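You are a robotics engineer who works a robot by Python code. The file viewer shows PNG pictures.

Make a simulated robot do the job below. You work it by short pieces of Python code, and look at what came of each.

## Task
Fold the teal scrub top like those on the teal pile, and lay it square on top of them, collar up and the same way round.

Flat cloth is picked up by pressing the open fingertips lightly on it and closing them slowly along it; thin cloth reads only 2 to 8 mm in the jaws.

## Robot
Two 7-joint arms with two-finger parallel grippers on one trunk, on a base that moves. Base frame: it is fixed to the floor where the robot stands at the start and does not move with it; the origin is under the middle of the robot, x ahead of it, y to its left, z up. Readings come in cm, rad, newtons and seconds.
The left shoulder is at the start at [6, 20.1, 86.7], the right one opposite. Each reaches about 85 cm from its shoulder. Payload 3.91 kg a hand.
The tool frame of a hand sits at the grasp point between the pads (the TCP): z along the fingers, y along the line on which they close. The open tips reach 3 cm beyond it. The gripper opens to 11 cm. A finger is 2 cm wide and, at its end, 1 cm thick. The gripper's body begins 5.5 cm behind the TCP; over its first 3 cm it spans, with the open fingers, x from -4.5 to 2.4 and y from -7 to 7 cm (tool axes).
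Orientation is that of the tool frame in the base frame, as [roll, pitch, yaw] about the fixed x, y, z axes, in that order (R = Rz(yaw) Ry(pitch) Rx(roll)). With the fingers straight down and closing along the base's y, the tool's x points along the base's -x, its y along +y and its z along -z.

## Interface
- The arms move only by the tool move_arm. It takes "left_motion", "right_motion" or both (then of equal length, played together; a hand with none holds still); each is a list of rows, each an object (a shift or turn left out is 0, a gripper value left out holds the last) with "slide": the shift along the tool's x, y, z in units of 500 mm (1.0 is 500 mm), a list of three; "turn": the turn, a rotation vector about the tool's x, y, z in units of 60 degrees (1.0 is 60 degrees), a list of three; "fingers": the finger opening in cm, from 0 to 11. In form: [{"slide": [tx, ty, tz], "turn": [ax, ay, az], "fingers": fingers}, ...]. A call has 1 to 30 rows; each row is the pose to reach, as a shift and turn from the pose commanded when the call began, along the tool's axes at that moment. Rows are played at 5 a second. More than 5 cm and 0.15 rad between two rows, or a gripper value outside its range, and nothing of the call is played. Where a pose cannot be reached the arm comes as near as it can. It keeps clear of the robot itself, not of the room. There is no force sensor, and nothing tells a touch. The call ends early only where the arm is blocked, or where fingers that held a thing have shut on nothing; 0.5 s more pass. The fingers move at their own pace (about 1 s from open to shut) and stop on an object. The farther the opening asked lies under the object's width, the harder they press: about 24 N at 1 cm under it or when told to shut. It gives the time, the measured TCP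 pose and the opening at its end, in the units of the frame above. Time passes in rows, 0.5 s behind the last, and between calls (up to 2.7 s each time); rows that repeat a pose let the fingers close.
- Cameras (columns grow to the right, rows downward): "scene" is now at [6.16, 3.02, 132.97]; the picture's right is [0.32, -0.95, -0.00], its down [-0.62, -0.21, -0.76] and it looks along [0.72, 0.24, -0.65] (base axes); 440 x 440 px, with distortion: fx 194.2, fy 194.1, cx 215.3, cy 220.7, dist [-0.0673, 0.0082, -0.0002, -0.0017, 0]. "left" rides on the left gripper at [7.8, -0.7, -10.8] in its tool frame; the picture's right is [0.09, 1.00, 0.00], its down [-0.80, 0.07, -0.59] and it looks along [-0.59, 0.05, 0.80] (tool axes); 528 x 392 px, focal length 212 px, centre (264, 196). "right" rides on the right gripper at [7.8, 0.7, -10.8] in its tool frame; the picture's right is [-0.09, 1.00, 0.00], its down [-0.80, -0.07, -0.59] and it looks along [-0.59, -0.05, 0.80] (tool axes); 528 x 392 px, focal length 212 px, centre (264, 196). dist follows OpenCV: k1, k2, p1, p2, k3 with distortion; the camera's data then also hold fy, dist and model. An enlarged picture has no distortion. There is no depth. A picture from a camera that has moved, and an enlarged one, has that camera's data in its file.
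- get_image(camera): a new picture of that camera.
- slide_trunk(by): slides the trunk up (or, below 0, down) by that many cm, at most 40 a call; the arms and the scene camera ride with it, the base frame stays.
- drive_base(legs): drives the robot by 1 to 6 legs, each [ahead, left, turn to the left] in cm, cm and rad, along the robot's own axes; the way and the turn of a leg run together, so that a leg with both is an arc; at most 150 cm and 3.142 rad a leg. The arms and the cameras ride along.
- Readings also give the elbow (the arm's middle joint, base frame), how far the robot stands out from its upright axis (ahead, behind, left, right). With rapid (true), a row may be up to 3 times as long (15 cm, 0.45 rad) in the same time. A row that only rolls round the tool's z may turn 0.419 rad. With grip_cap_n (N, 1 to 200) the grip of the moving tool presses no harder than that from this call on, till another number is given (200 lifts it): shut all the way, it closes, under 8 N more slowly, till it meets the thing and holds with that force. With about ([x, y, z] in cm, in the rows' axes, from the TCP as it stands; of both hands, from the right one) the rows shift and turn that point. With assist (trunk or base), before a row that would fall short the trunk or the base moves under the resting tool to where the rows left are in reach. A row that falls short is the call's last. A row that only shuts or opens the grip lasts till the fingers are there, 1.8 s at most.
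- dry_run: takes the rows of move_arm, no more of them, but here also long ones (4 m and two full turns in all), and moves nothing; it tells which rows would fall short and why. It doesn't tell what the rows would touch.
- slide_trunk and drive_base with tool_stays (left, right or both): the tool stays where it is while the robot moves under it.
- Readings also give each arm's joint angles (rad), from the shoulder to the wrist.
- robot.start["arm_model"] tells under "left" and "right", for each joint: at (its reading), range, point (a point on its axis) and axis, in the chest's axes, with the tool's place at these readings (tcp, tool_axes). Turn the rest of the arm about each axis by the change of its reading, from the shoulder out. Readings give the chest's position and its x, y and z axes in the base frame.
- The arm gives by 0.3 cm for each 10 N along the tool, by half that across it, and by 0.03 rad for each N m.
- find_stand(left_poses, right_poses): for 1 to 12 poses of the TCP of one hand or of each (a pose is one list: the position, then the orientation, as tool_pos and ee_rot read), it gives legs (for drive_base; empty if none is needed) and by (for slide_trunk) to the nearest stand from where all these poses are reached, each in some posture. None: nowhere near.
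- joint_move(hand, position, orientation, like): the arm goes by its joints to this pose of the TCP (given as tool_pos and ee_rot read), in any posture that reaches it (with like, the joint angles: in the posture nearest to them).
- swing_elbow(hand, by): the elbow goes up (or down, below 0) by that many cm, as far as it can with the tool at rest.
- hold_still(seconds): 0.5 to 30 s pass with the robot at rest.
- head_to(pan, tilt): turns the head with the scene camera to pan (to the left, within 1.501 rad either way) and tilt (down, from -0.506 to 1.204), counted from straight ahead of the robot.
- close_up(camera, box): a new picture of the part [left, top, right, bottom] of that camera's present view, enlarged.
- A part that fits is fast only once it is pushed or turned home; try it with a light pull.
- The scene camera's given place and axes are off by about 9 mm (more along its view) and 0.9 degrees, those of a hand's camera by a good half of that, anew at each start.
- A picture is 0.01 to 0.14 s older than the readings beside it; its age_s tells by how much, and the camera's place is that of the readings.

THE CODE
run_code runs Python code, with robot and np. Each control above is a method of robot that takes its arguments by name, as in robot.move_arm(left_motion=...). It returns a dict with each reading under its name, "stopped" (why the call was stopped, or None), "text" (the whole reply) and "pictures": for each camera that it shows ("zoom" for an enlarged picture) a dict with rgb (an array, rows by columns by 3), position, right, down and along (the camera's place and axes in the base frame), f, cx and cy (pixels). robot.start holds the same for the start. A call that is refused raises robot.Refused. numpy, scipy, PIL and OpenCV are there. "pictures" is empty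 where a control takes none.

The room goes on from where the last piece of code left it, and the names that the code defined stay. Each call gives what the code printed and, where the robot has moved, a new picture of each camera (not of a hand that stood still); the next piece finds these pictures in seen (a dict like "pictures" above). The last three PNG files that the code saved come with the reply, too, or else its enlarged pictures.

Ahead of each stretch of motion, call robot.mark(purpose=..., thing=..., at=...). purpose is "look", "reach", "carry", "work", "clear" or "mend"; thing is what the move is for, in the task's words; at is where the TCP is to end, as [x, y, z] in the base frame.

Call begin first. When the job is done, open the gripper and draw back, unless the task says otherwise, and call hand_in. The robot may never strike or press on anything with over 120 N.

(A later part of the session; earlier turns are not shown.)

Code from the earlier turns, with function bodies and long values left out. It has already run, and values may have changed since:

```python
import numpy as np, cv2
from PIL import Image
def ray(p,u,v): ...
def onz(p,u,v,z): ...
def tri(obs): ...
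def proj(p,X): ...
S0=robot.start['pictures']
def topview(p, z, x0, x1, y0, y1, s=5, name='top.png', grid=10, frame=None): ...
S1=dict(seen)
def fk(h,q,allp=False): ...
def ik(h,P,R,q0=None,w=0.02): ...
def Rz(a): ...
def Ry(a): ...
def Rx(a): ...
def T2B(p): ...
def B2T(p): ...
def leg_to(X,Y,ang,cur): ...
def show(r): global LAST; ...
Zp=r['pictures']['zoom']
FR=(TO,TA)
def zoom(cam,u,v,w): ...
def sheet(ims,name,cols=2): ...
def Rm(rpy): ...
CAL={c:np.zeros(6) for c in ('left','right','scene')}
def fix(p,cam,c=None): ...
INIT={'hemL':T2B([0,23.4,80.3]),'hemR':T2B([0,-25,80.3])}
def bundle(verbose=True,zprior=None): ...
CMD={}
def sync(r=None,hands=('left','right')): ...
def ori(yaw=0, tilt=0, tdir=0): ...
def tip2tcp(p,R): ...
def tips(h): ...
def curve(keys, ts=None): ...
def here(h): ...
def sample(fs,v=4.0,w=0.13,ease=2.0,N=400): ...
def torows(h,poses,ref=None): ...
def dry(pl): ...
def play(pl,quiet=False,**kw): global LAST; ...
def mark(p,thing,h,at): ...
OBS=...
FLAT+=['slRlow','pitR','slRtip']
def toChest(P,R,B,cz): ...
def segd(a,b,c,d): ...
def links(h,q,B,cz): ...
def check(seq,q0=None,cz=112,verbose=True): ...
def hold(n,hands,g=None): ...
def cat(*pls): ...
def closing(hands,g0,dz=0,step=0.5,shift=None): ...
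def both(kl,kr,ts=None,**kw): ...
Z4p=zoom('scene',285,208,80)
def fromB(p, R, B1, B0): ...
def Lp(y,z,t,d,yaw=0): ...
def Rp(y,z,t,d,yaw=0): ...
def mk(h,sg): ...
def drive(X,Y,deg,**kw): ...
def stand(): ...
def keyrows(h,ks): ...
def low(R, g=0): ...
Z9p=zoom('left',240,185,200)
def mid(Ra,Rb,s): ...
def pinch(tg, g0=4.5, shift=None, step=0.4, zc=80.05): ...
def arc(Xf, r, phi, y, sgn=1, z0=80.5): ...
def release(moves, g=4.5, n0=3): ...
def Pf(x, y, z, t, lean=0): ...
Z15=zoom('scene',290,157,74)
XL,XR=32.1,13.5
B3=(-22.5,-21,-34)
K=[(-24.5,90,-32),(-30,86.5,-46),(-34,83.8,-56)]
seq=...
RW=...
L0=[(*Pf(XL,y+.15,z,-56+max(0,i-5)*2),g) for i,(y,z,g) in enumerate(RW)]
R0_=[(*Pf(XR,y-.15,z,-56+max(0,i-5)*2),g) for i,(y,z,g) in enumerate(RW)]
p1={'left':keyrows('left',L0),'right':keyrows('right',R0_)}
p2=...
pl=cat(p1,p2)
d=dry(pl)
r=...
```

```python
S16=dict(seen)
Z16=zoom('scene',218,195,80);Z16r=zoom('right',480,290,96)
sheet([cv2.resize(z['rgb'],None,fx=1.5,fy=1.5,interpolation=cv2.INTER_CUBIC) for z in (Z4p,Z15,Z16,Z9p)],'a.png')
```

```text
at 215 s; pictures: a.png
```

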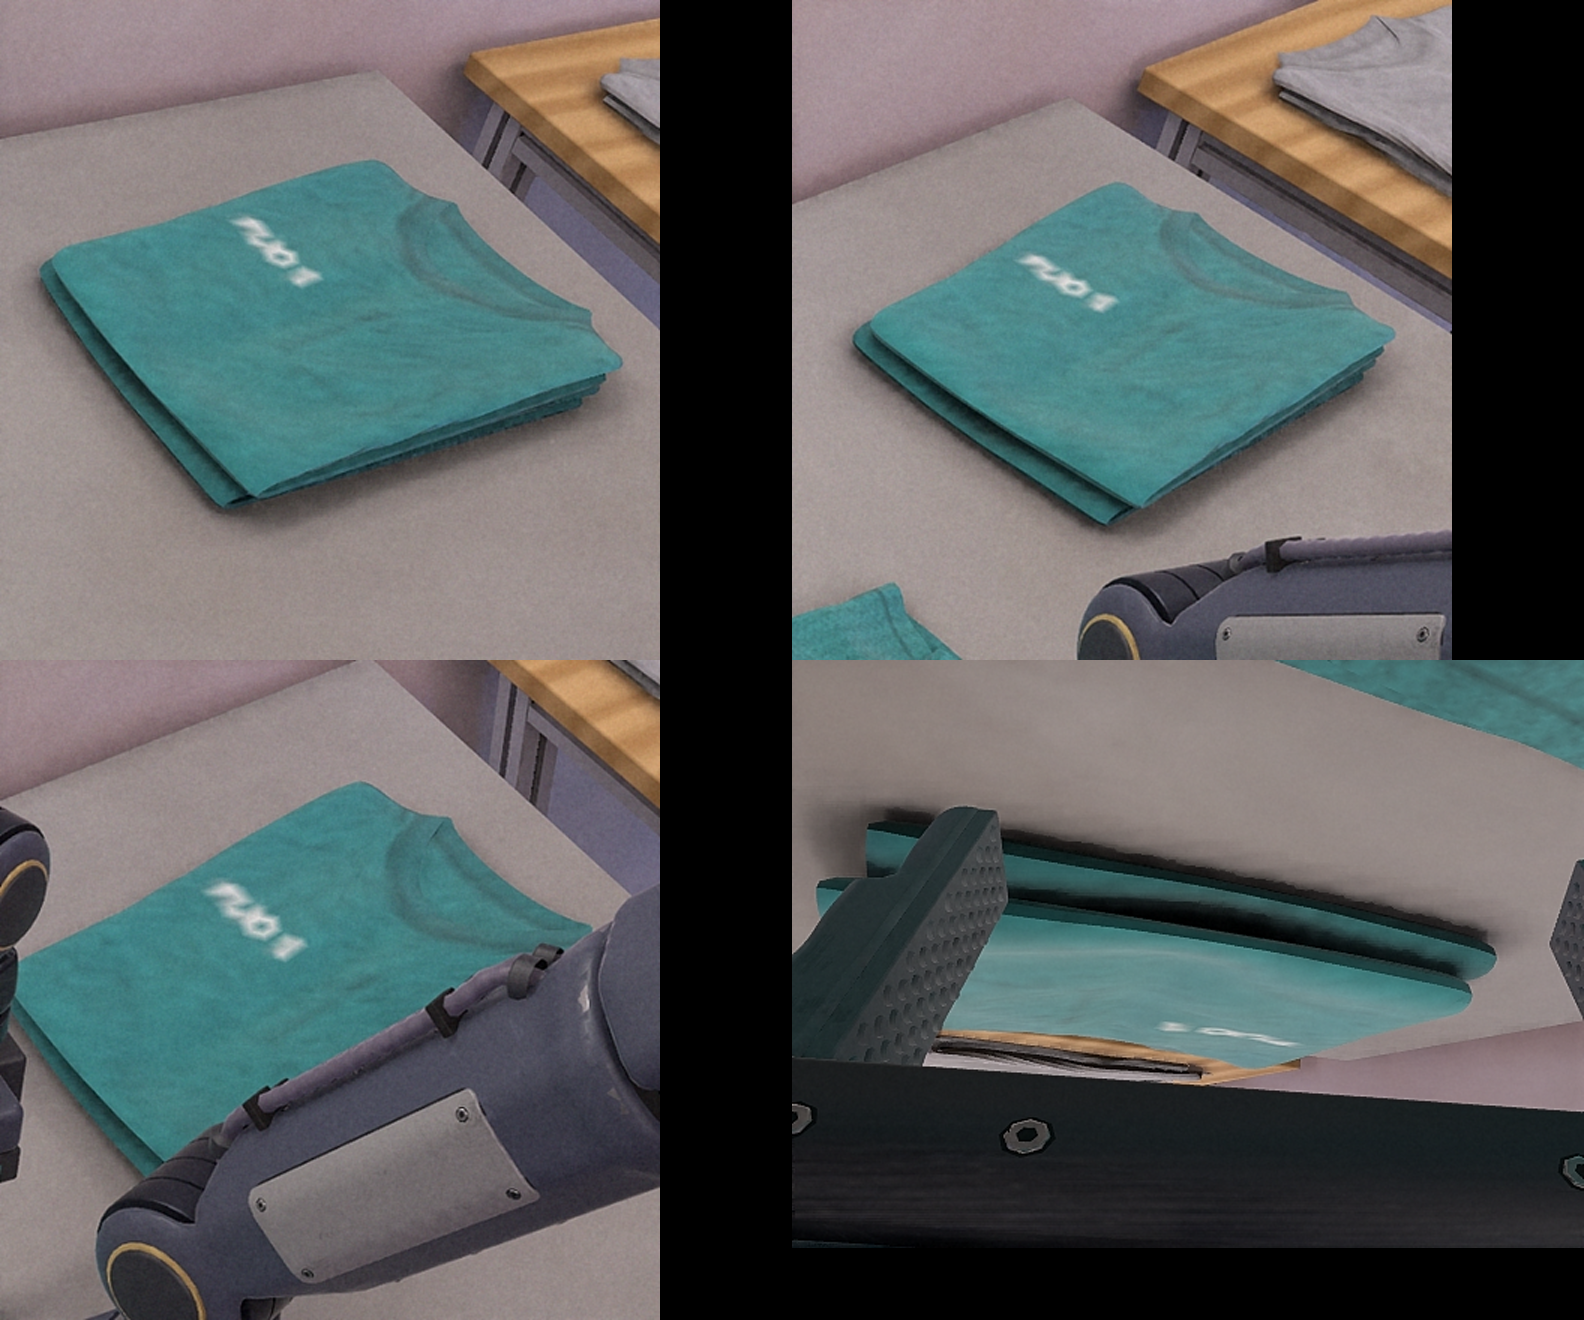

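```python
def a1(u,v): return ('scene',Z4p,u/1.5,v/1.5)
def a2(u,v): return ('scene',Z15,(u-792)/1.5,v/1.5)
def a3(u,v): return ('scene',Z16,u/1.5,(v-660)/1.5)
def a4(u,v): return ('left',Z9p,(u-792)/1.5,(v-660)/1.5)
new={'p3':[a1(305,277),a2(1103,302),a3(290,946),a4(1176,1026)],
 'ctF':[a1(457,206),a2(1196,213),a3(446,817)],
 'ctN':[a1(590,311),a2(1348,293),a3(591,927),('right',Zp,151,270)],
 'topN':[a1(257,497),a2(1140,508),a4(820,884),('right',Zp,330,74)],
 'botN':[a1(224,506),a2(1105,523),a4(868,825),('right',Zp,373,70)],
 'tabFR':[a1(380,71),a2(1067,99)]}
for n,l in new.items():
    for c,p,u,v in l: OBS.append((c,p,n,u,v,2.5))
INIT.update(ctF=T2B([52,-87,83]),ctN=T2B([38,-89,83]),topN=T2B([29,-55,82]),botN=T2B([29,-53,81]));FLAT_old=list(FLAT)
CAL0={k:v.copy() for k,v in CAL.items()}
PT=bundle()
zp=B2T(PT['p3'])[2]
sheet([topview(fix(Z4p,'scene'),zp,22,66,-94,-46,s=14,name=None,frame=FR,grid=2),topview(fix(Z16,'scene'),zp,22,66,-94,-46,s=14,name=None,frame=FR,grid=2)],'b.png')
```

```text
left [-0.08  0.3  -0.55] [-0.37 -0.06 -0.41]
right [-0.18 -0.03  0.4 ] [ 0.89 -0.65  0.22]
scene [ 2.01 -0.57 -2.39] [ 0.69 -0.81 -0.28]
hemL [-0.05 23.22 80.22] [0.07 0.07 0.11]
hemR [ -0.22 -26.33  80.15] [0.05 0.05 0.11]
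slRlow [ 39.8  -30.96  80.2 ] [0.24 0.16 0.12]
pitR [ 41.58 -26.18  80.2 ] [0.24 0.15 0.12]
slRtip [ 53.2  -39.23  80.21] [0.31 0.19 0.12]
tabFR [ 77.78 -96.03  79.42] [1.52 0.71 0.86]
p3 [ 48.41 -69.95  83.55] [0.31 0.24 0.23]
ctF [ 56.4  -88.78  81.01] [0.93 0.47 0.73]
ctN [ 48.45 -94.78  76.82] [0.66 0.46 0.49]
topN [ 29.58 -55.72  82.68] [0.15 0.22 0.16]
botN [ 30.81 -54.16  80.84] [0.16 0.23 0.17]
z 80.19526170870257 0.10921669507725466 res [ -0.3   1.    0.2   1.2  -1.2  -1.5  -0.7  -1.1   0.3  -0.1   0.4  -0.7
   0.5   0.8   0.3   1.   -1.3  -4.    0.4   0.3  -0.2  -0.5   1.5  -1.2
   0.7   4.7  -2.7  -0.8   1.3   2.7  -1.   -2.2   0.    2.2  -1.2  -3.
   0.2   1.6  -1.4   0.8   2.9   2.    1.7   0.4  -2.4  -1.1   0.5   0.3
   0.3   0.7   0.7   0.8   1.8   1.5   1.3   0.8   1.1   1.3   1.8   0.9
   6.4   4.7   1.    0.3   4.    4.3   1.9   0.9   3.    1.1  -0.1   1.3
   1.4   0.5  -0.1  -0.7   0.2   0.7   0.1  -0.   -7.7  -6.2 -13.5  -2.9
  -6.5  -9.9 -15.1 -22.8   2.5   1.9   4.4   1.5  -0.5  -1.2   3.5   6.
   1.7   2.3   4.    2.3  -0.   -0.6   2.6   5.4   1.3   0.4   2.6   0.7]
at 215 s; pictures: b.png
```

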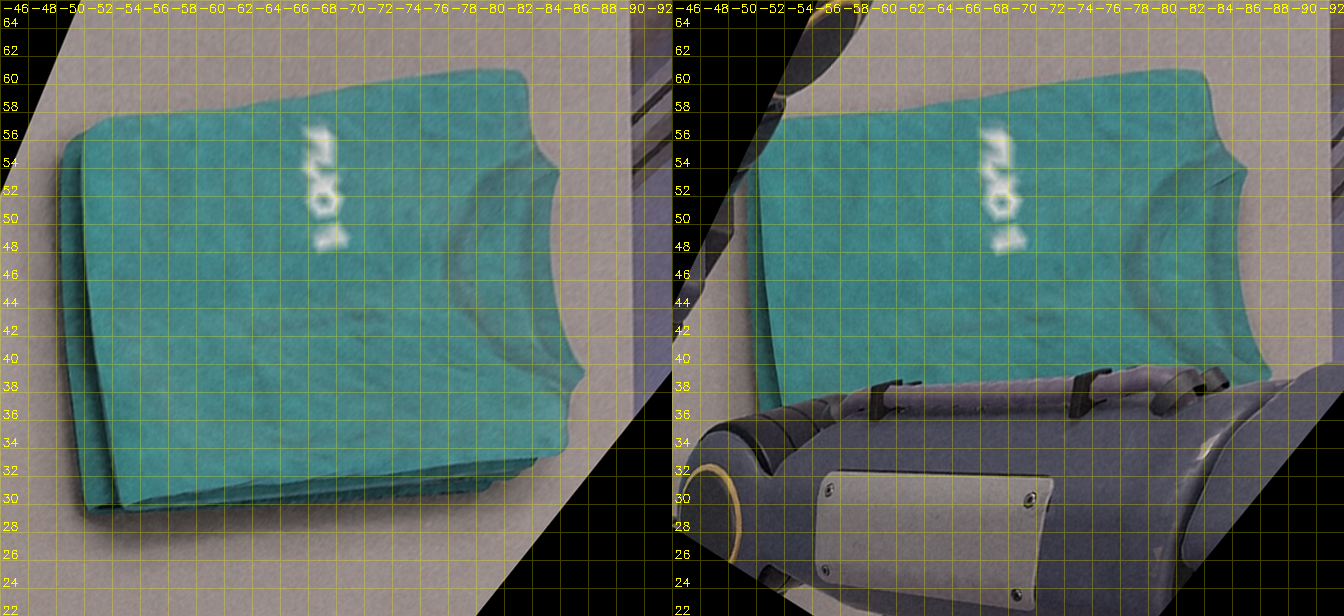

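```python
OBS=[(c,p,('ctF' if (isinstance(n,str) and n=='ctN' and c=='right') else n),u,v,s) for c,p,n,u,v,s in OBS]
PT=bundle()
zp=B2T(PT['p3'])[2]
sheet([topview(fix(Z4p,'scene'),zp,22,66,-94,-46,s=14,name=None,frame=FR,grid=2),topview(fix(Z16,'scene'),zp,22,66,-94,-46,s=14,name=None,frame=FR,grid=2)],'b.png')
```

```text
left [ 0.    0.38 -0.55] [-0.1  -0.32 -0.24]
right [-0.36 -0.19  0.37] [ 0.27 -0.06 -0.59]
scene [ 0.13 -0.7  -2.16] [ 0.35  0.52 -0.05]
hemL [-0.15 23.23 80.18] [0.07 0.07 0.11]
hemR [ -0.06 -26.37  80.14] [0.05 0.05 0.11]
slRlow [ 39.36 -31.18  80.17] [0.24 0.16 0.12]
pitR [ 41.15 -26.39  80.16] [0.24 0.15 0.12]
slRtip [ 52.66 -39.5   80.16] [0.31 0.19 0.12]
tabFR [ 76.78 -97.09  79.2 ] [1.55 0.76 0.88]
p3 [ 48.06 -70.56  83.19] [0.31 0.25 0.23]
ctF [ 53.8  -88.32  82.03] [0.67 0.41 0.46]
ctN [ 39.13 -89.95  82.19] [0.78 0.52 0.71]
topN [ 29.52 -55.72  82.63] [0.15 0.22 0.16]
botN [ 30.74 -54.18  80.78] [0.16 0.23 0.17]
z 80.16213791622233 0.10850868751700539 res [ 0.4 -0.7  0.3 -0.5 -0.2  0.5 -0.5  0.6  0.1  0.3  0.3 -0.4  0.2  0.4
  0.2  0.7 -0.1 -0.9  0.3  0.1 -0.1 -0.5  0.3 -0.5  0.5 -0.4 -0.6  1.2
 -0.2  0.9 -0.6 -0.1  0.5 -0.4 -0.4 -0.5  0.   0.3 -0.4  0.6  2.2 -0.
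 -0.1  0.3 -1.  -1.   0.2 -0.2 -0.   0.2  0.1  0.3  0.2  0.4  0.3 -0.3
  0.1  0.4  0.3  0.4  0.3 -0.1 -0.2 -0.4 -0.2 -0.2  0.2 -0.1 -0.3  0.
 -0.2 -0.1 -0.3 -0.2 -0.5 -0.5  0.2  0.2  0.8  0.5  0.1  0.1 -0.1 -0.1
 -0.1  0.   0.2  0.4 -0.1 -0.3 -0.1 -0.4 -0.3 -0.7 -0.2  0.7 -0.8  0.1
 -0.3  0.3  0.  -0.2 -1.   0.2 -0.3 -0.2  0.2 -0.3]
at 215 s; pictures: b.png
```

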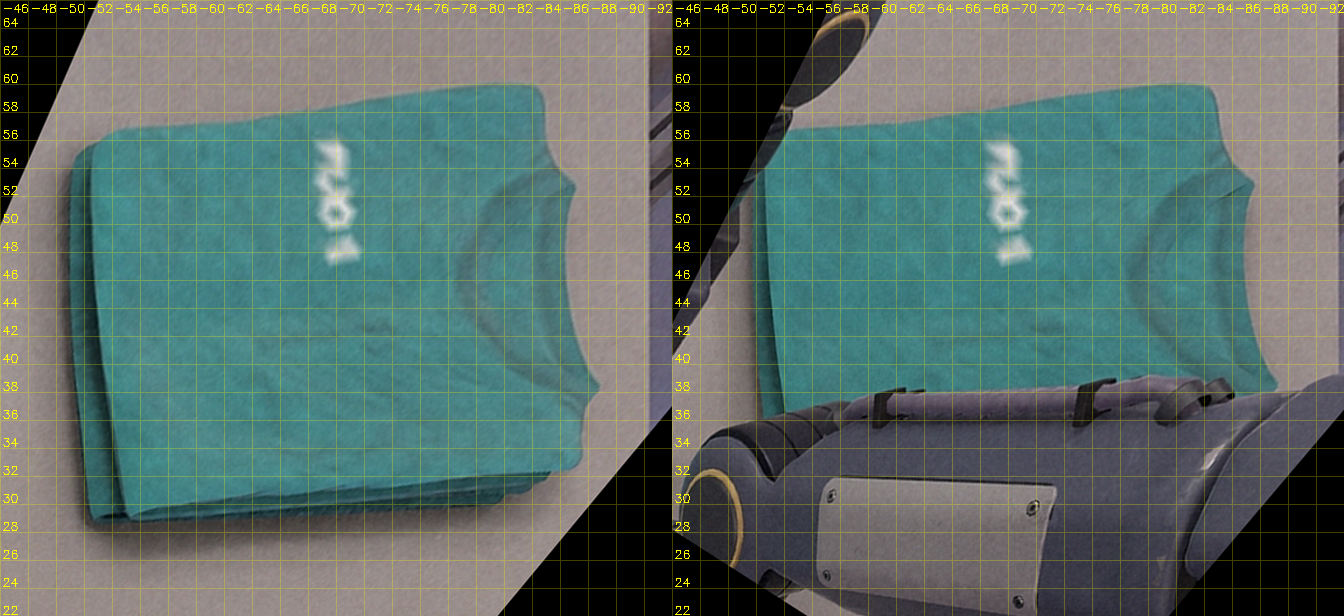

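```python
p=fix(S1['scene'],'scene');print('leg foot',B2T(onz(p,272,283,0)), B2T(onz(fix(S0['scene'],'scene'),371,322,0)),B2T(onz(fix(S0['scene'],'scene'),394,318,0)))
def BU(x,y): # point of the folded top -> its place on the pile
    return (Rz(5.5)@np.array([x-23,y+24,0])+[44.8,-70.4,0])[:2]
GF,GN=(31.3,-35.4),(14.6,-35.4)
print(BU(*GF),BU(*GN))
def OF(rot=0,t=20,ly=3.5): return Rz(rot)@Rx(ly)@ori(-180,t,0)
def ON(rot=0,t=20,ly=3.5): return Rz(rot)@Rx(ly)@ori(0,t,0)
print('finger dir',OF()[:,2])
B4=(-22,-62,-40);Bn=stand()
u=Rz(5.5)@np.array([0,1,0])
F1=np.r_[BU(*GF),84];N1=np.r_[BU(*GN),84]
hang={'left':(F1+27*u+[0,0,33],OF(5.5,30,-22)),'right':(N1+27*u+[0,0,33],ON(5.5,35,15))}
h0={h:fromB(*hang[h],B4,Bn) for h in hang}
seq=[(Bn,{'left':((*GF,86),mid(CMD['left'][1],OF(),.5)),'right':((*GN,86),mid(CMD['right'][1],ON(),.5))}),(Bn,{'left':((*GF,81),OF()),'right':((*GN,81),ON())}),
 (Bn,{'left':((GF[0]+3,-22,98),mid(OF(),h0['left'][1],.5)),'right':((GN[0]+3,-23,98),mid(ON(),h0['right'][1],.5))}),(Bn,h0),(B4,hang),
 (B4,{'left':(F1+14*u+[0,0,15],OF(5.5,25,-10)),'right':(N1+14*u+[0,0,15],ON(5.5,28,8))}),(B4,{'left':(F1,OF(5.5)),'right':(N1,ON(5.5))})]
q=check(seq,cz=114.45)
a=zoom('right',320,120,150);b=zoom('left',160,100,260);sheet([cv2.resize(z['rgb'],None,fx=1.4,fy=1.4,interpolation=cv2.INTER_CUBIC) for z in (a,b)],'a.png')
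```

```text
leg foot [  0.95 -91.27   0.  ] [  0.96 -90.79   0.  ] [   1.63 -110.01    0.  ]
[ 54.15 -80.95] [ 37.53 -82.55]
finger dir [ 0.34  0.06 -0.94]
B[-22. -26. -32.] | l [ 31. -35.  86.] e0.0/0.00 el1.67 m0.98(j4) elb[ 21. -22. 133.] | r [ 15. -35.  86.] e0.0/0.00 el1.80 m0.85(j4) elb[ -1. -50. 135.] gap 0.6
B[-22. -26. -32.] | l [ 31. -35.  81.] e0.0/0.00 el1.82 m0.83(j4) elb[ 22. -22. 131.] | r [ 15. -35.  81.] e0.0/0.00 el1.92 m0.73(j4) elb[ -2. -34. 133.] gap 5.2
B[-22. -26. -32.] | l [ 34. -22.  98.] e0.0/0.00 el2.14 m0.51(j4) elb[ 10.  -6. 143.] | r [ 18. -23.  98.] e0.0/0.00 el1.82 m0.83(j4) elb[ -9. -41. 142.] gap 5.6
B[-22. -26. -32.] | l [ 50.  -9. 117.] e0.0/0.00 el1.45 m0.20(j7) elb[  7.  -0. 143.] | r [ 34. -12. 117.] e0.0/0.00 el0.81 m0.78(j4) elb[ -3. -39. 136.] gap 4.1
B[-22 -62 -40] | l [ 52. -54. 117.] e0.0/0.00 el1.45 m0.20(j7) elb[ 10. -40. 143.] | r [ 35. -56. 117.] e0.0/0.00 el0.81 m0.78(j4) elb[ -5. -78. 136.] gap 4.1
B[-22 -62 -40] | l [ 53. -67.  99.] e0.0/0.00 el1.41 m0.75(j7) elb[ 21. -50. 137.] | r [ 36. -69.  99.] e0.0/0.00 el1.01 m0.79(j2) elb[ -1. -84. 131.] gap 6.1
B[-22 -62 -40] | l [ 54. -81.  84.] e0.0/0.00 el0.70 m0.67(j4) elb[ 25. -65. 121.] | r [ 38. -83.  84.] e0.0/0.00 el0.72 m0.48(j2) elb[  2. -89. 120.] gap 2.1
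at 215 s; pictures: a.png
```

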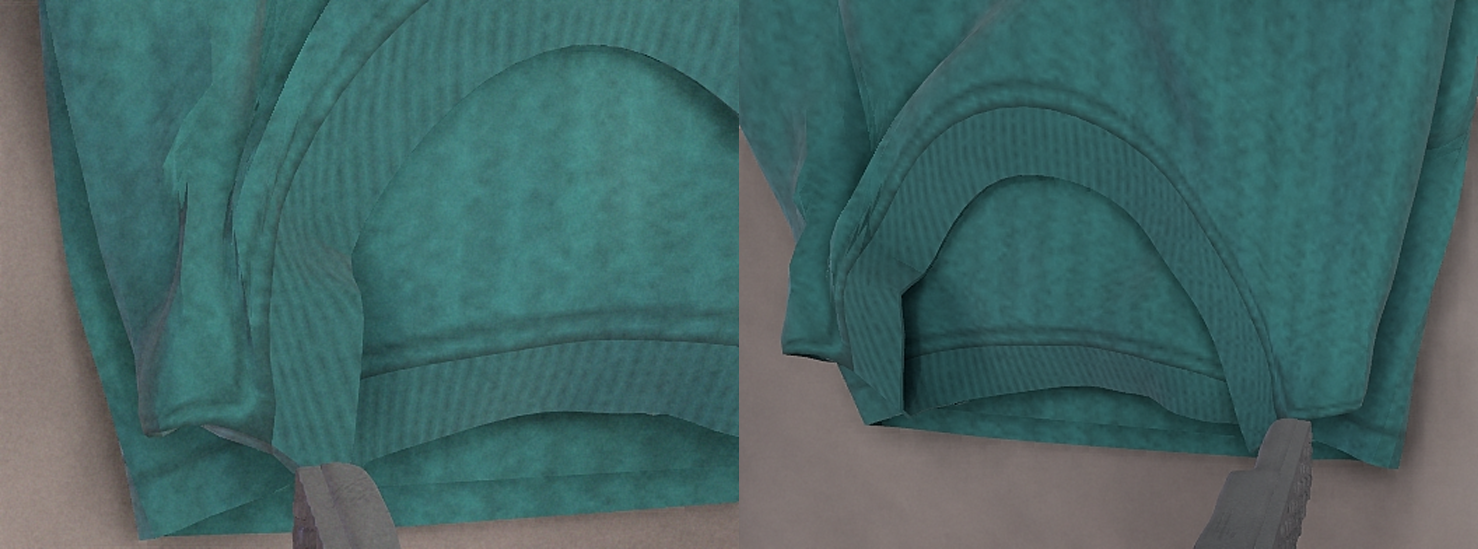

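```python
kl=[((34,-37,90),mid(CMD['left'][1],OF(),.8),6),((*GF,86),OF(),6)]
kr=[((12,-37,90),mid(CMD['right'][1],ON(),.8),6),((*GN,86),ON(),6)]
pl=both(kl,kr,ts=[0,.6,1],v=3.5)
d=dry(pl)
if 'every row' in d['text']:
    mark('reach','folded teal scrub top (collar end)','left',tip2tcp((*GF,81),OF()))
    r=play(pl)
    L=robot.get_image(camera='left')['pictures']['left'];Rr=robot.get_image(camera='right')['pictures']['right']
    sheet([topview(fix(L,'left'),81.3,6,40,-48,-20,s=20,name=None,frame=FR,grid=2),topview(fix(Rr,'right'),81.3,6,40,-48,-20,s=20,name=None,frame=FR,grid=2)],'b.png')
```

```text
15 rows; every row is in reach
stopped: None clock 218.2
left T [ 30.27 -35.59  88.87] rot [-3.079, -0.349, 0.358] open 6.0 q [0.007, 0.887, 0.098, 1.888, -1.477, 0.661, -1.234] elbowT [ 20.46 -20.1  134.5 ]
right T [ 13.63 -35.63  88.8 ] rot [3.079, 0.349, -2.789] open 6.0 q [-1.119, 1.14, -0.401, 1.983, -1.347, -0.089, 1.702] elbowT [ -4.73 -35.75 137.3 ]
baseT [-21.85 -26.06] head deg -32.44 chest z 114.49 out [54.0, 29.0, 34.0, 30.0]
left err [-0.   -0.02  0.06] rad 0.005
right err [ 0.05 -0.06 -0.01] rad 0.003
at 218 s; pictures: scene, right, left, b.png
```

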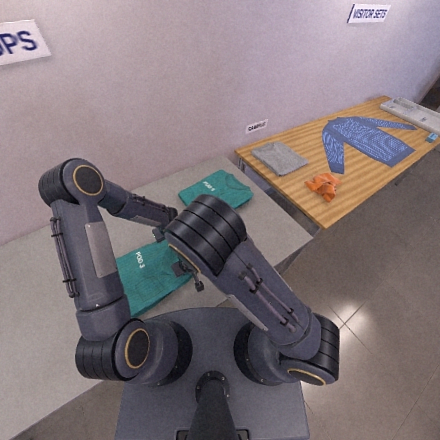

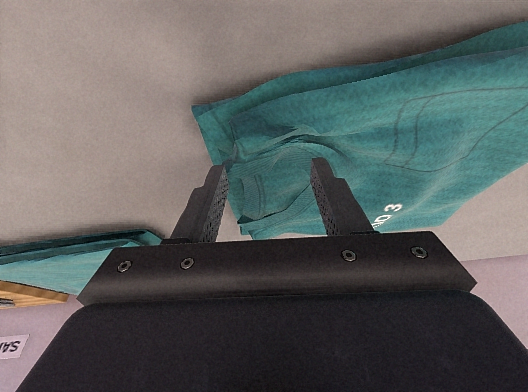

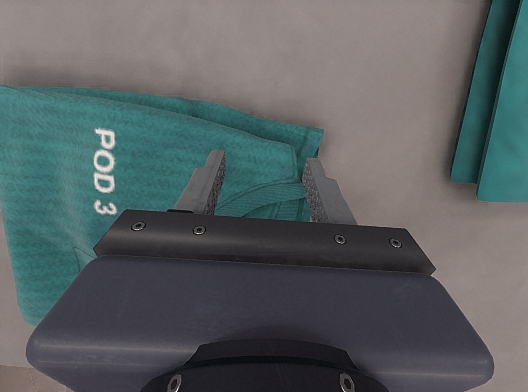

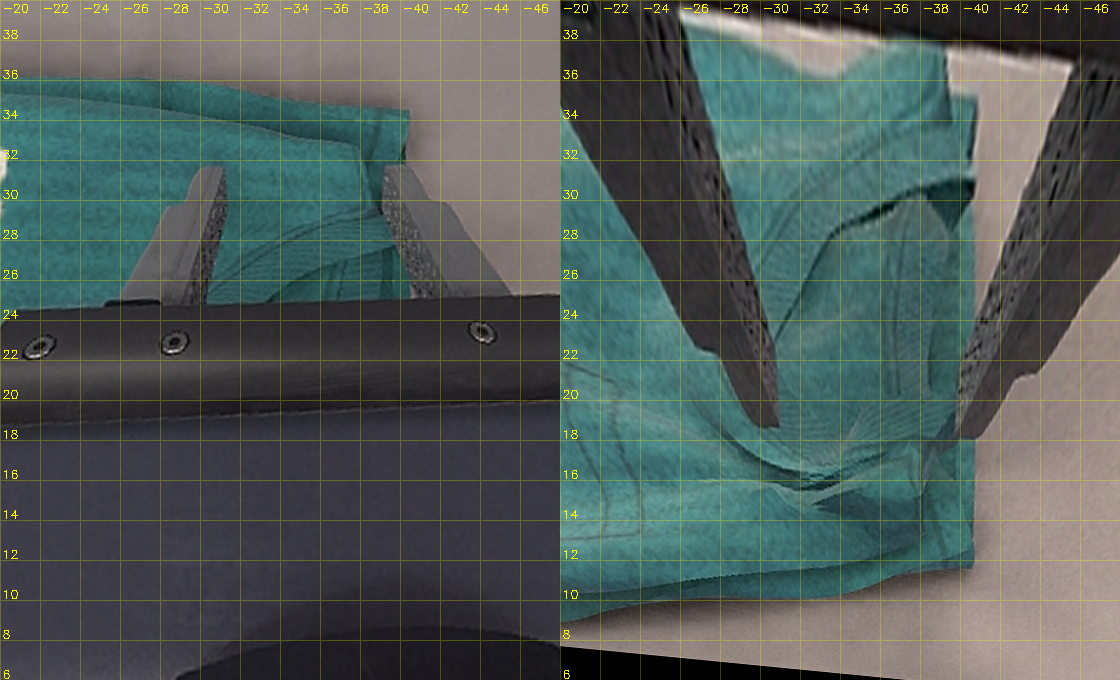

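```python
zt=80.4+low(OF(),6)
pl=both([((*GF,zt+1.5),OF(),6),((*GF,zt),OF(),6)],[((*GN,zt+1.5),ON(),6),((*GN,zt),ON(),6)],ts=[0,.65,1],v=1.4)
r=play(pl)
a=zoom('left',264,170,220);b=zoom('right',268,170,220);sheet([a['rgb'],b['rgb']],'a.png')
```

```text
stopped: None clock 220.1
left T [ 30.28 -35.62  83.9 ] rot [-3.079, -0.351, 0.36] open 6.0 q [0.026, 1.023, 0.065, 1.841, -1.628, 0.628, -1.089] elbowT [ 22.21 -22.19 130.7 ]
right T [ 13.59 -35.55  83.82] rot [3.075, 0.347, -2.791] open 5.93 q [-1.251, 1.372, -0.567, 1.937, -1.075, -0.312, 1.587] elbowT [ -3.95 -28.86 131.5 ]
baseT [-21.86 -26.05] head deg -32.44 chest z 114.44 out [54.0, 29.0, 34.0, 29.0]
left err [ 0.01 -0.05  0.16] rad 0.007
right err [0.01 0.02 0.08] rad 0.003
at 220 s; pictures: scene, right, left, a.png
```

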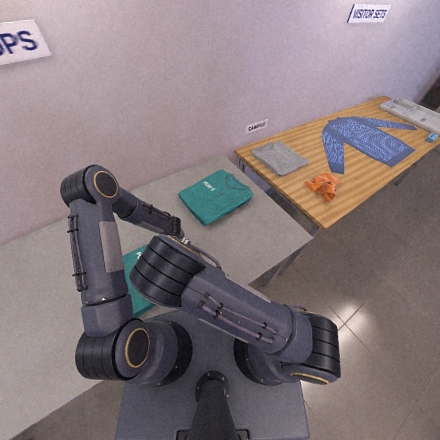

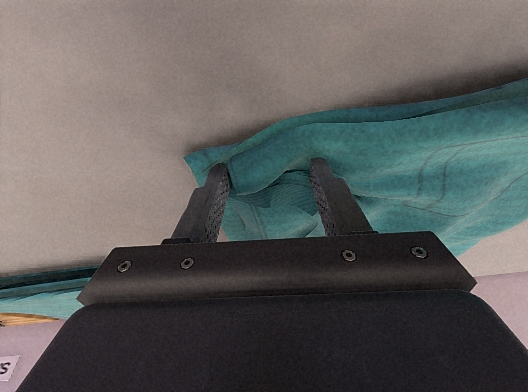

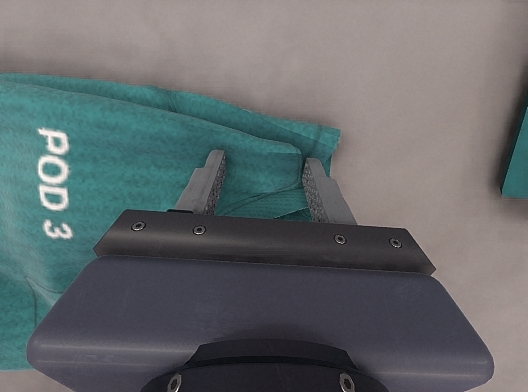

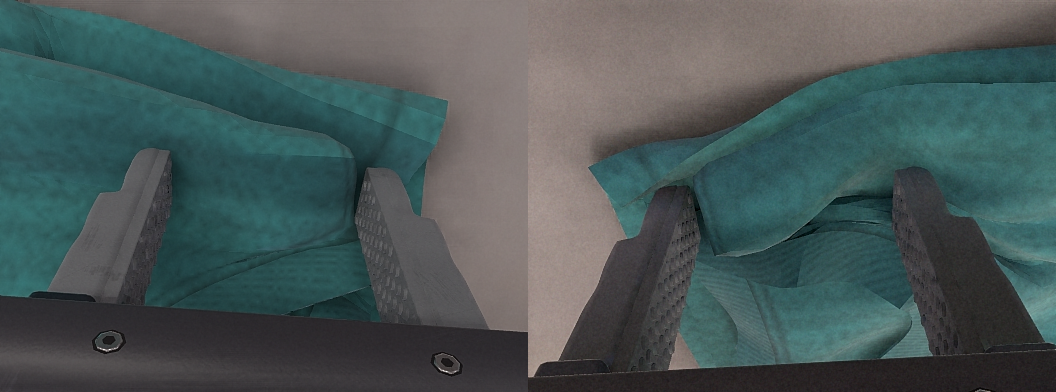

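```python
r=play(closing(('left','right'),6,dz=-0.14,step=0.55,shift={'left':(0,1.3,0),'right':(0,1.3,0)}))
if min(r['left_opening'],r['right_opening'])>0.5:
    pL,pR=tips('left'),tips('right')
    pl=both([(pL+[0,3.5,7.5],OF(),0)],[(pR+[0,3.5,7.5],ON(),0)],v=2)
    mark('carry','folded teal scrub top','left',tip2tcp(F1,OF(5.5)))
    r=play(pl)
a=zoom('left',264,170,260);b=zoom('right',268,170,260);sheet([cv2.resize(z['rgb'],None,fx=1.4,fy=1.4,interpolation=cv2.INTER_CUBIC) for z in (a,b)],'a.png')
```

```text
stopped: None clock 224.8
left T [ 30.31 -34.42  83.96] rot [-3.079, -0.353, 0.353] open 0.84 q [0.04, 1.005, 0.051, 1.871, -1.669, 0.611, -1.07] elbowT [ 22.25 -21.55 131.1 ]
right T [ 13.7  -34.22  83.93] rot [3.077, 0.358, -2.791] open 0.86 q [-1.272, 1.372, -0.545, 1.925, -1.056, -0.283, 1.597] elbowT [ -4.4  -28.36 131.6 ]
baseT [-21.85 -26.06] head deg -32.44 chest z 114.44 out [53.0, 29.0, 34.0, 29.0]
left err [ 0.04 -0.15  0.36] rad 0.005
right err [0.13 0.05 0.33] rad 0.01
stopped: None clock 227.4
left T [ 30.29 -30.9   91.12] rot [-3.077, -0.349, 0.353] open 0.7 q [0.07, 0.754, 0.077, 2.004, -1.496, 0.618, -1.285] elbowT [ 19.14 -16.35 137.1 ]
right T [ 13.56 -30.88  91.06] rot [3.082, 0.347, -2.791] open 0.77 q [-0.965, 1.058, -0.056, 1.937, -1.257, 0.241, 1.578] elbowT [ -4.09 -40.95 138.4 ]
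baseT [-21.86 -26.05] head deg -32.44 chest z 114.49 out [52.0, 29.0, 37.0, 30.0]
left err [ 0.02 -0.13  0.02] rad 0.001
right err [-0.02 -0.1  -0.04] rad 0.007
at 228 s; pictures: scene, right, left, a.png
```

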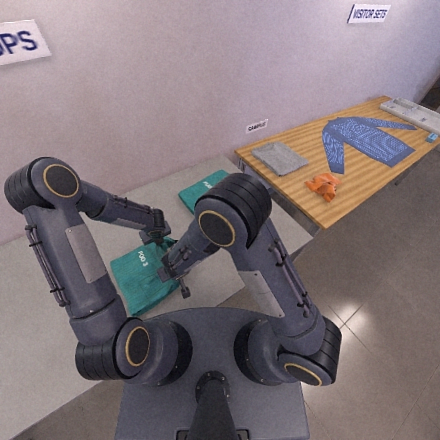

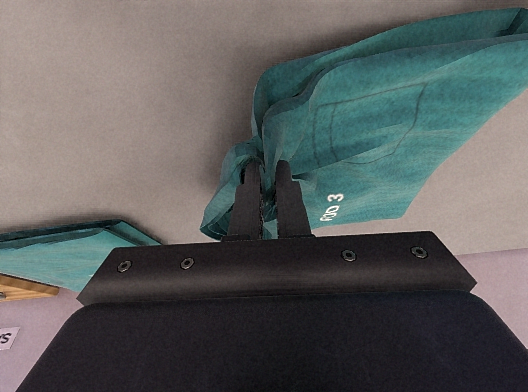

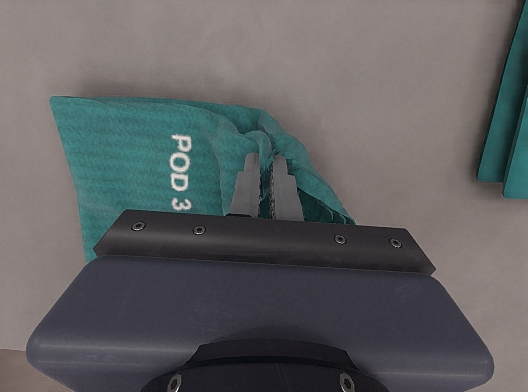

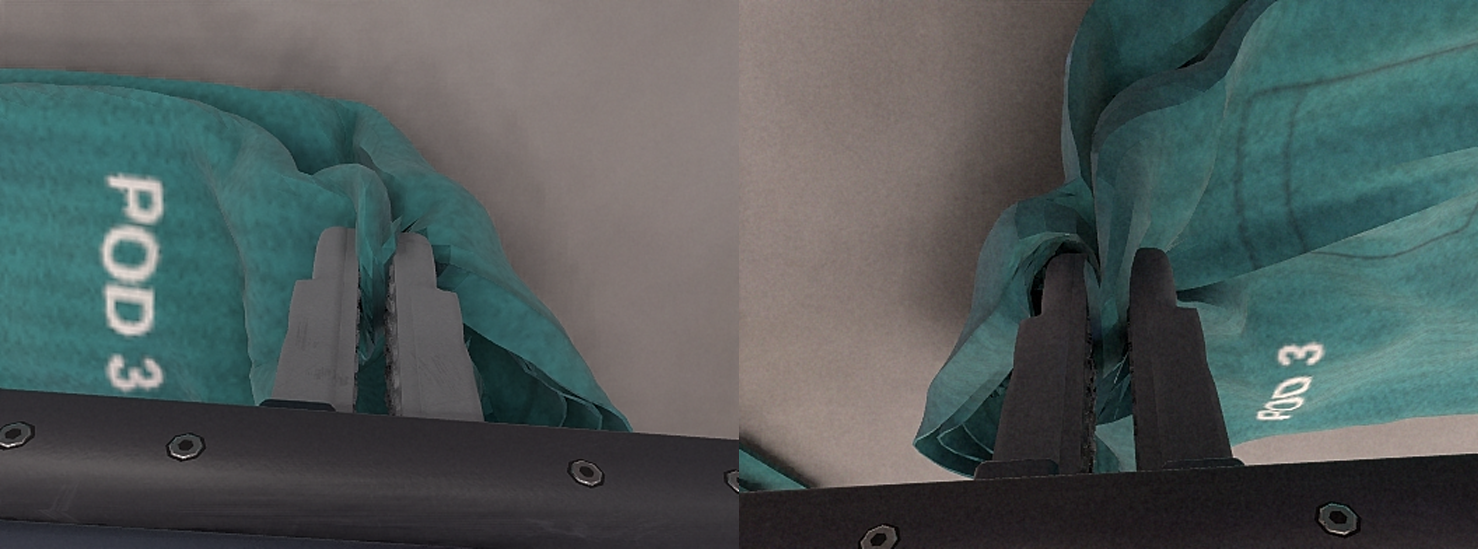

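```python
GF2,GN2=(31.3,-34.1),(14.6,-34.1)
F1=np.r_[BU(*GF2),84];N1=np.r_[BU(*GN2),84];print(F1,N1)
hang={'left':(F1+26*u+[0,0,30],OF(5.5,28,-16)),'right':(N1+26*u+[0,0,30],ON(5.5,33,10))}
Bn=stand();h0={h:fromB(*hang[h],B4,Bn) for h in hang};print(h0['left'][0],h0['right'][0])
def kk(h,G):
    R0_=CMD[h][1];e=h0[h]
    return [((G[0],-22,97),mid(R0_,e[1],.25),0),((G[0]+1.5,-14,105.5),mid(R0_,e[1],.5),0),((G[0]+8.5,(-10+e[0][1])/2,111.5),mid(R0_,e[1],.75),0),(e[0],e[1],0)]
pl=both(kk('left',GF2),kk('right',GN2),v=2.8,w=.1,ease=3)
d=dry(pl)
if 'every row' in d['text']:
    mark('carry','folded teal scrub top','left',tip2tcp(F1,OF(5.5)))
    r=play(pl)
    a=zoom('scene',180,215,130);b=zoom('right',300,170,380);sheet([cv2.resize(z['rgb'],None,fx=1.6,fy=1.6,interpolation=cv2.INTER_CUBIC) for z in (a,b)],'a.png')
```

```text
[ 54.03 -79.66  84.  ] [ 37.41 -81.26  84.  ]
[ 49.96  -8.23 114.  ] [ 33.69 -12.   114.  ]
20 rows; right hand would fall short: row 10, 11 (row 10: the arm would meet the other arm; short by 0.8 cm and 0.0 rad; no clear posture reaches the last pose from here; it does with the base 20.0 cm ahead and 0.0 to the left; with assist the robot looks for a place from which the rows are in reach)
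at 228 s; pictures: scene
```

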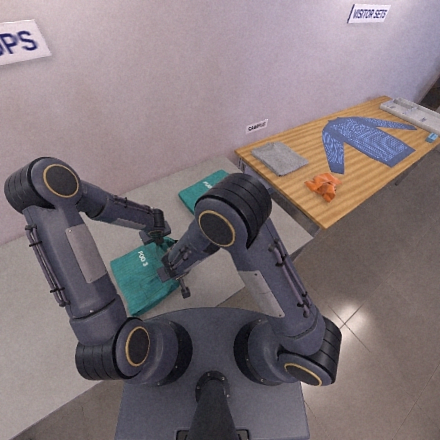

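```python
def kk(h,G):
    R0_=CMD[h][1];e=h0[h];dy=e[0][1]-(-10)
    return [((G[0]+1.5,-26,97),mid(R0_,e[1],.1),0),((G[0]+6,-20.5+dy*.3,106),mid(R0_,e[1],.35),0),((G[0]+12.5,-15.5+dy*.65,111.5),mid(R0_,e[1],.7),0),(e[0],e[1],0)]
pl=both(kk('left',GF2),kk('right',GN2),v=2.8,w=.1,ease=3)
d=dry(pl)
if 'every row' in d['text']:
    mark('carry','folded teal scrub top','left',tip2tcp(F1,OF(5.5)))
    r=play(pl)
    a=zoom('scene',180,215,130);b=zoom('right',300,170,380);sheet([cv2.resize(z['rgb'],None,fx=1.6,fy=1.6,interpolation=cv2.INTER_CUBIC) for z in (a,b)],'a.png')
```

```text
18 rows; every row is in reach
stopped: None clock 231.8
left T [ 48.36  -7.87 116.56] rot [2.828, -0.471, 0.745] open 0.67 q [0.735, 0.236, 0.211, 1.482, -0.26, 0.71, -2.793] elbowT [  7.98  -1.85 143.5 ]
right T [ 32.12 -12.88 116.47] rot [2.934, 0.565, -2.649] open 0.74 q [-0.922, 1.206, 0.511, 0.829, -0.785, 0.969, 0.651] elbowT [ -0.75 -40.11 134.4 ]
baseT [-21.86 -26.05] head deg -32.44 chest z 114.45 out [52.0, 29.0, 60.0, 30.0]
left err [-0.06 -0.03  0.01] rad 0.004
right err [-0.07 -0.08 -0.01] rad 0.002
at 232 s; pictures: scene, right, left, a.png
```

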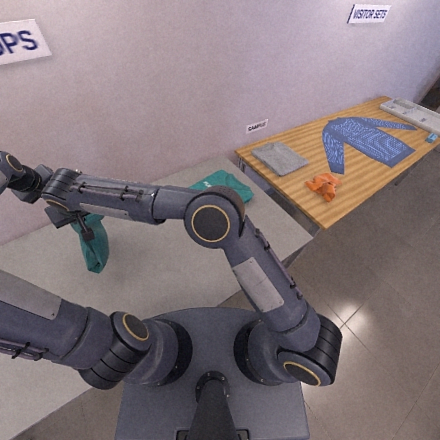

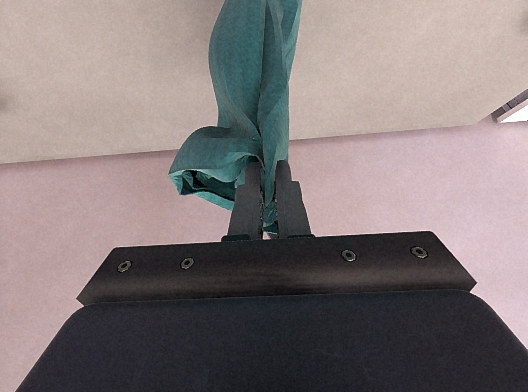

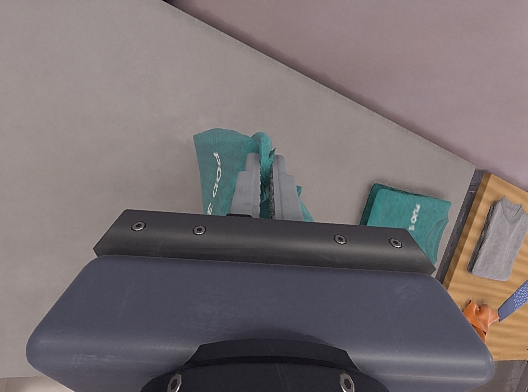

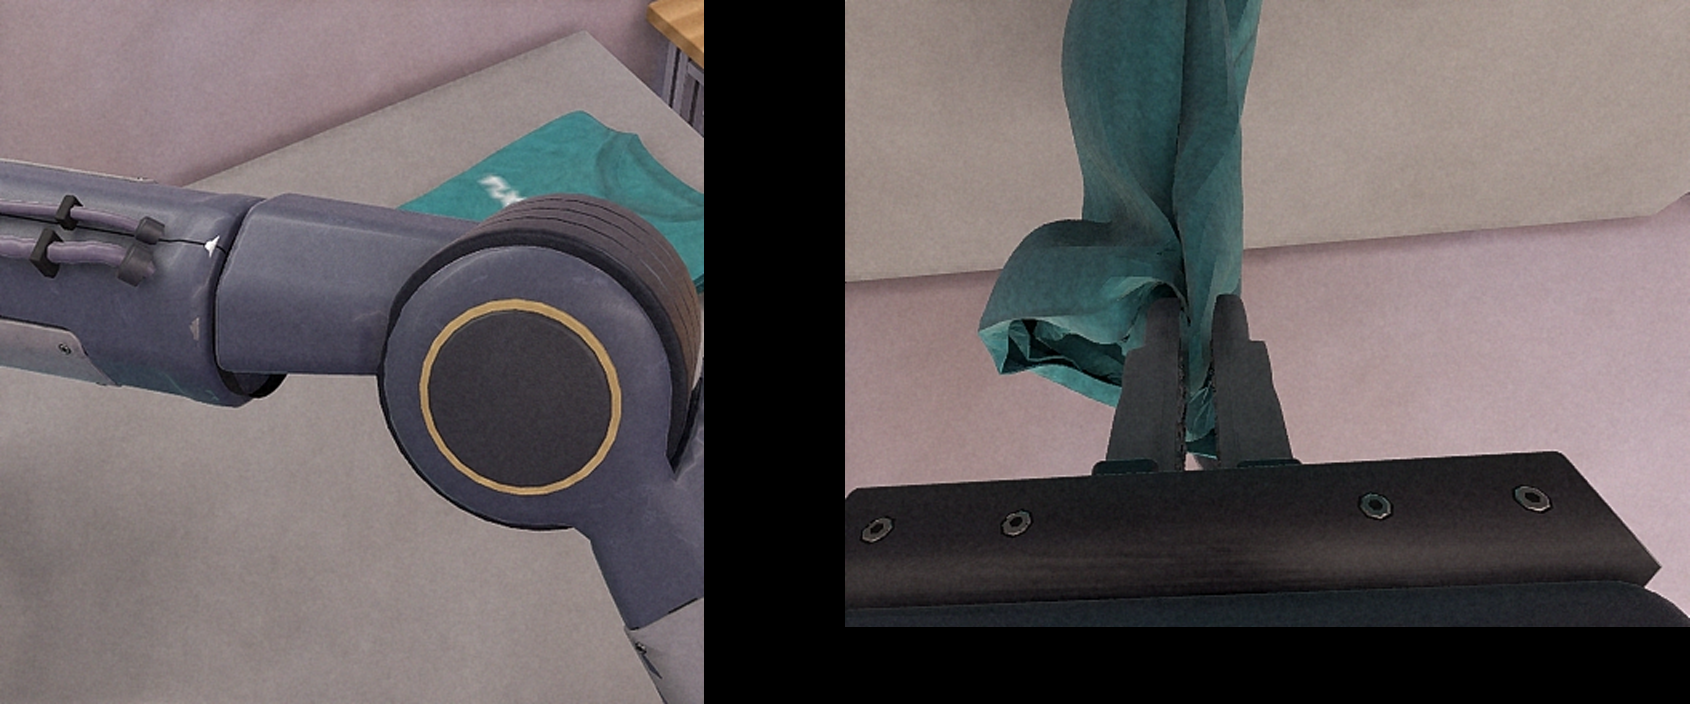

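```python
a=zoom('scene',92,240,80);Image.fromarray(cv2.resize(a['rgb'],None,fx=1.6,fy=1.6,interpolation=cv2.INTER_CUBIC)).save('a.png')
p=fix(seen['scene'],'scene')
for z in (82,84,86,88,90): print(z,B2T(onz(p,98,272,z)))
p=fix(seen['left'],'left')
for z in (82,84,86,88,90): print(z,B2T(onz(p,193,135,z)))
print(tips('left'),tips('right'))
```

```text
82 [34.09 -3.12 82.  ]
84 [32.78 -3.77 84.  ]
86 [31.47 -4.41 86.  ]
88 [30.16 -5.05 88.  ]
90 [28.85 -5.69 90.  ]
82 [53.44 -1.64 82.  ]
84 [53.25 -1.71 84.  ]
86 [53.05 -1.77 86.  ]
88 [52.86 -1.84 88.  ]
90 [52.66 -1.9  90.  ]
[ 49.96  -8.23 114.  ] [ 33.69 -12.   114.  ]
at 233 s; pictures: a.png
```

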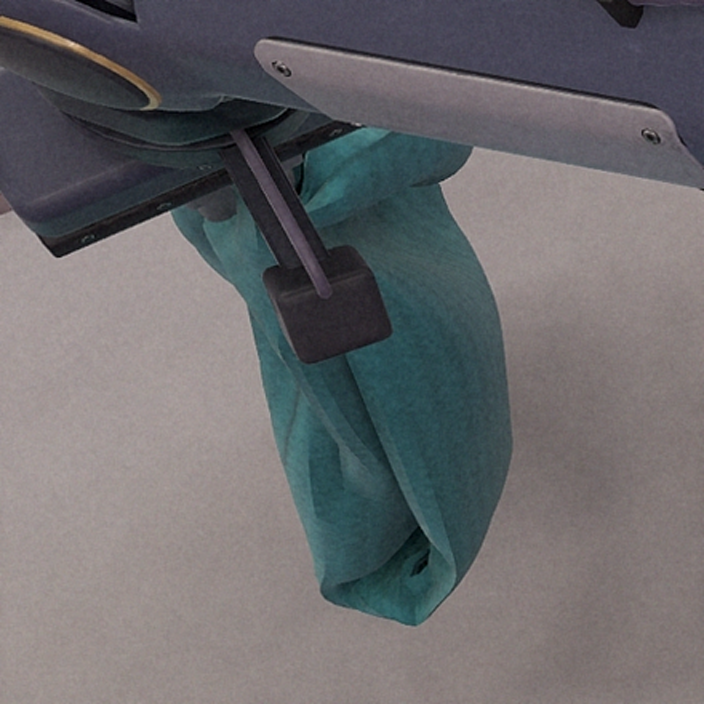

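```python
B4=(-22.3,-58.7,-40)
seq=[(B4,{'left':(F1+14*u+[0,0,15],OF(5.5,25,-10)),'right':(N1+14*u+[0,0,15],ON(5.5,28,8))}),(B4,{'left':(F1-1.5*u,OF(5.5,22)),'right':(N1-1.5*u,ON(5.5,22))})]
q=check(seq,cz=114.45)
for h in ('left','right'): CMD[h][2]=0
mark('carry','folded teal scrub top','left',tip2tcp(F1,OF(5.5)))
r=drive(*B4);print(tips('left'),tips('right'),F1+29.5*u,N1+29.5*u)
a=zoom('scene',120,245,130);b=zoom('left',264,160,300);sheet([cv2.resize(z['rgb'],None,fx=1.6,fy=1.6,interpolation=cv2.INTER_CUBIC) for z in (a,b)],'a.png')
```

```text
B[-22. -59. -40.] | l [ 53. -66.  99.] e0.0/0.00 el1.38 m0.70(j7) elb[ 20. -50. 137.] | r [ 36. -67.  99.] e0.0/0.00 el1.02 m0.76(j2) elb[ -1. -85. 129.] gap 6.0
B[-22. -59. -40.] | l [ 54. -81.  84.] e0.0/0.00 el0.53 m0.50(j4) elb[ 23. -65. 118.] | r [ 38. -83.  84.] e0.0/0.00 el0.73 m0.47(j2) elb[  1. -90. 118.] gap 1.6
stopped: None clock 235.3
left T [ 49.78 -50.   116.54] rot [2.829, -0.471, 0.618] open 0.67 q [0.733, 0.237, 0.211, 1.482, -0.262, 0.71, -2.791] elbowT [ 10.49 -38.85 143.5 ]
right T [ 33.05 -52.91 116.45] rot [2.934, 0.566, -2.777] open 0.77 q [-0.922, 1.208, 0.511, 0.827, -0.785, 0.969, 0.649] elbowT [ -3.07 -75.74 134.4 ]
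baseT [-21.62 -59.13] head deg -39.89 chest z 114.45 out [52.0, 29.0, 60.0, 30.0]
[ 51.26 -50.59 114.  ] [ 34.63 -52.31 113.97] [ 51.2  -50.29  84.  ] [ 34.58 -51.89  84.  ]
at 236 s; pictures: scene, right, left, a.png
```

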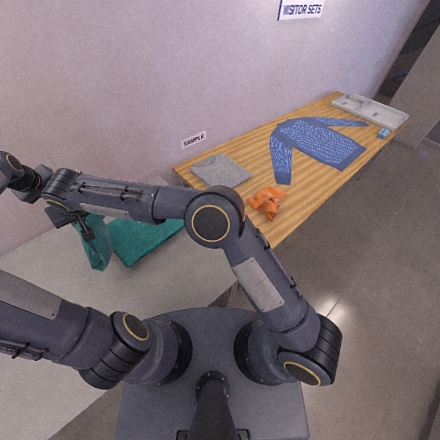

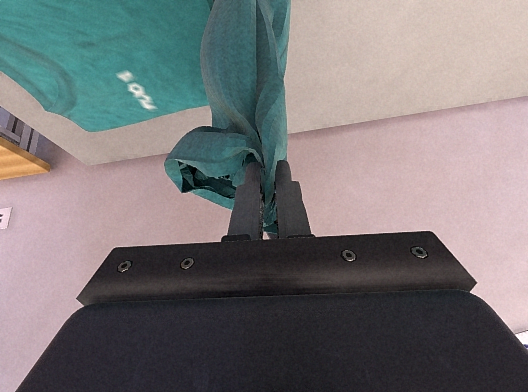

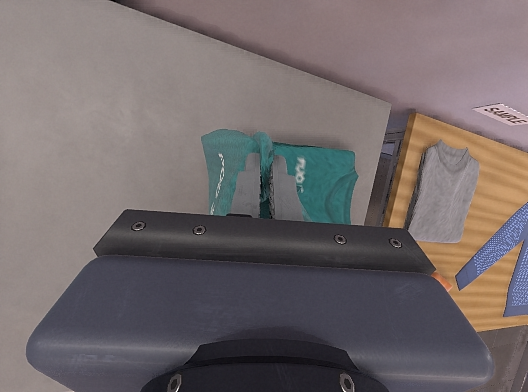

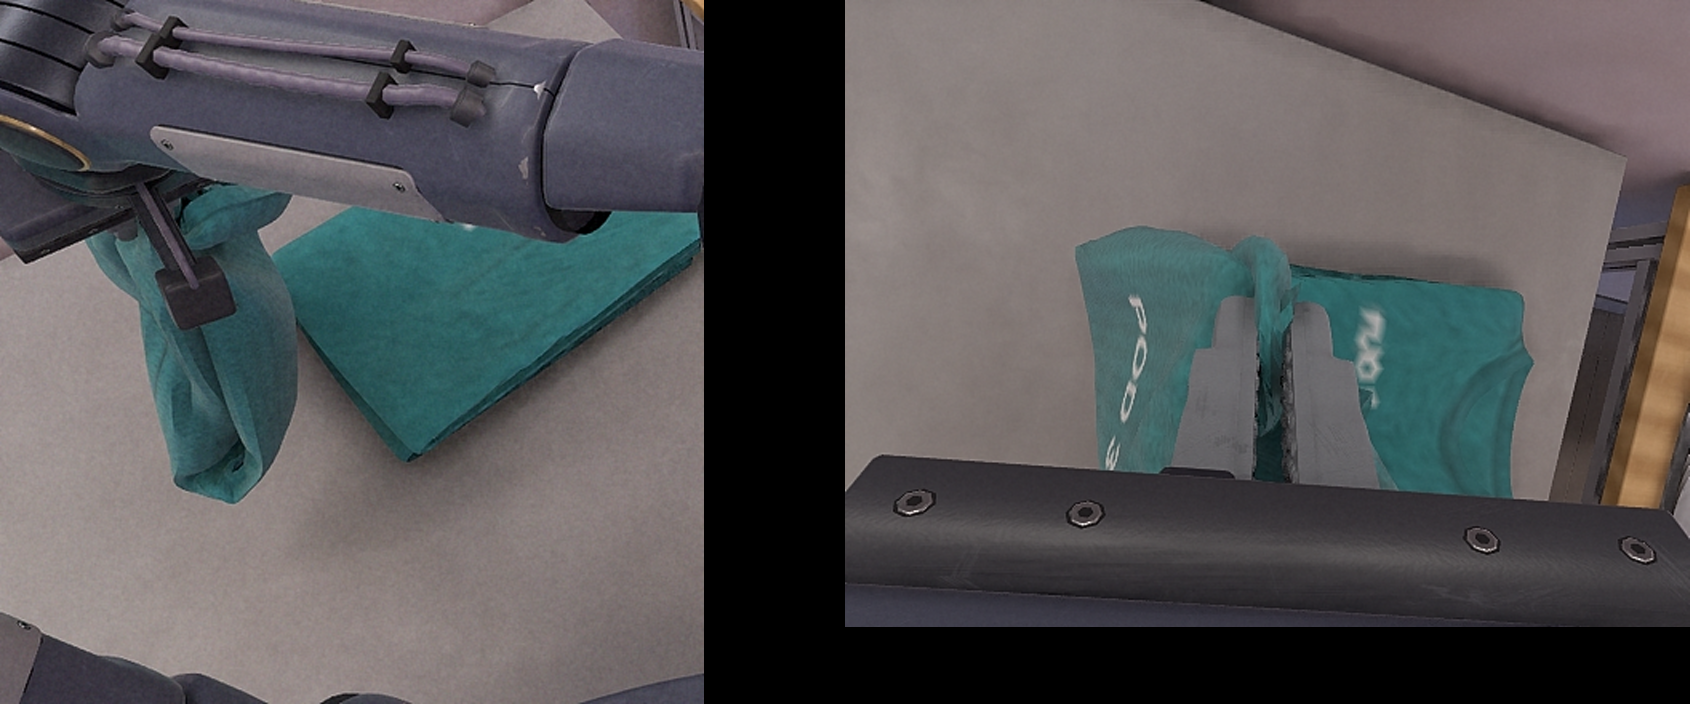

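```python
pa=fix(a,'scene');pb=fix(b,'left')
for uv in [(1076,247),(1095,320),(1102,460)]:
    print('left cam',[B2T(onz(pb,(uv[0]-845)/1.6,uv[1]/1.6,z)).round(1).tolist() for z in (88,90,92)])
for uv in [(175,484),(236,502),(264,474),(297,360)]:
    print('scene',[B2T(onz(pa,uv[0]/1.6,uv[1]/1.6,z)).round(1).tolist() for z in (86,88,90,94)])
X,e=tri([(pb,(1136-845)/1.6,300/1.6),(pb,(1136-845)/1.6+.01,300/1.6)]) if False else (None,None)
print('pile corner',B2T(onz(pa,410/1.6,455/1.6,82.6)),'pile collar tip',B2T(onz(pb,(1533-845)/1.6,361/1.6,82.2)))
c=zoom('right',250,80,220);Image.fromarray(cv2.resize(c['rgb'],None,fx=1.6,fy=1.6,interpolation=cv2.INTER_CUBIC)).save('b.png')
```

```text
left cam [[55.0, -45.1, 88.0], [54.8, -45.1, 90.0], [54.6, -45.1, 92.0]]
left cam [[50.6, -46.9, 88.0], [50.6, -46.8, 90.0], [50.6, -46.7, 92.0]]
left cam [[41.3, -48.6, 88.0], [41.7, -48.4, 90.0], [42.2, -48.3, 92.0]]
scene [[37.3, -40.1, 86.0], [35.8, -40.7, 88.0], [34.4, -41.3, 90.0], [31.4, -42.5, 94.0]]
scene [[32.9, -43.3, 86.0], [31.5, -43.8, 88.0], [30.1, -44.3, 90.0], [27.4, -45.3, 94.0]]
scene [[33.7, -45.7, 86.0], [32.3, -46.2, 88.0], [30.9, -46.6, 90.0], [28.1, -47.5, 94.0]]
scene [[41.9, -51.6, 86.0], [40.3, -51.9, 88.0], [38.6, -52.2, 90.0], [35.4, -52.8, 94.0]]
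pile corner [ 29.92 -54.9   82.6 ] pile collar tip [ 53.99 -87.87  82.2 ]
at 237 s; pictures: b.png
```

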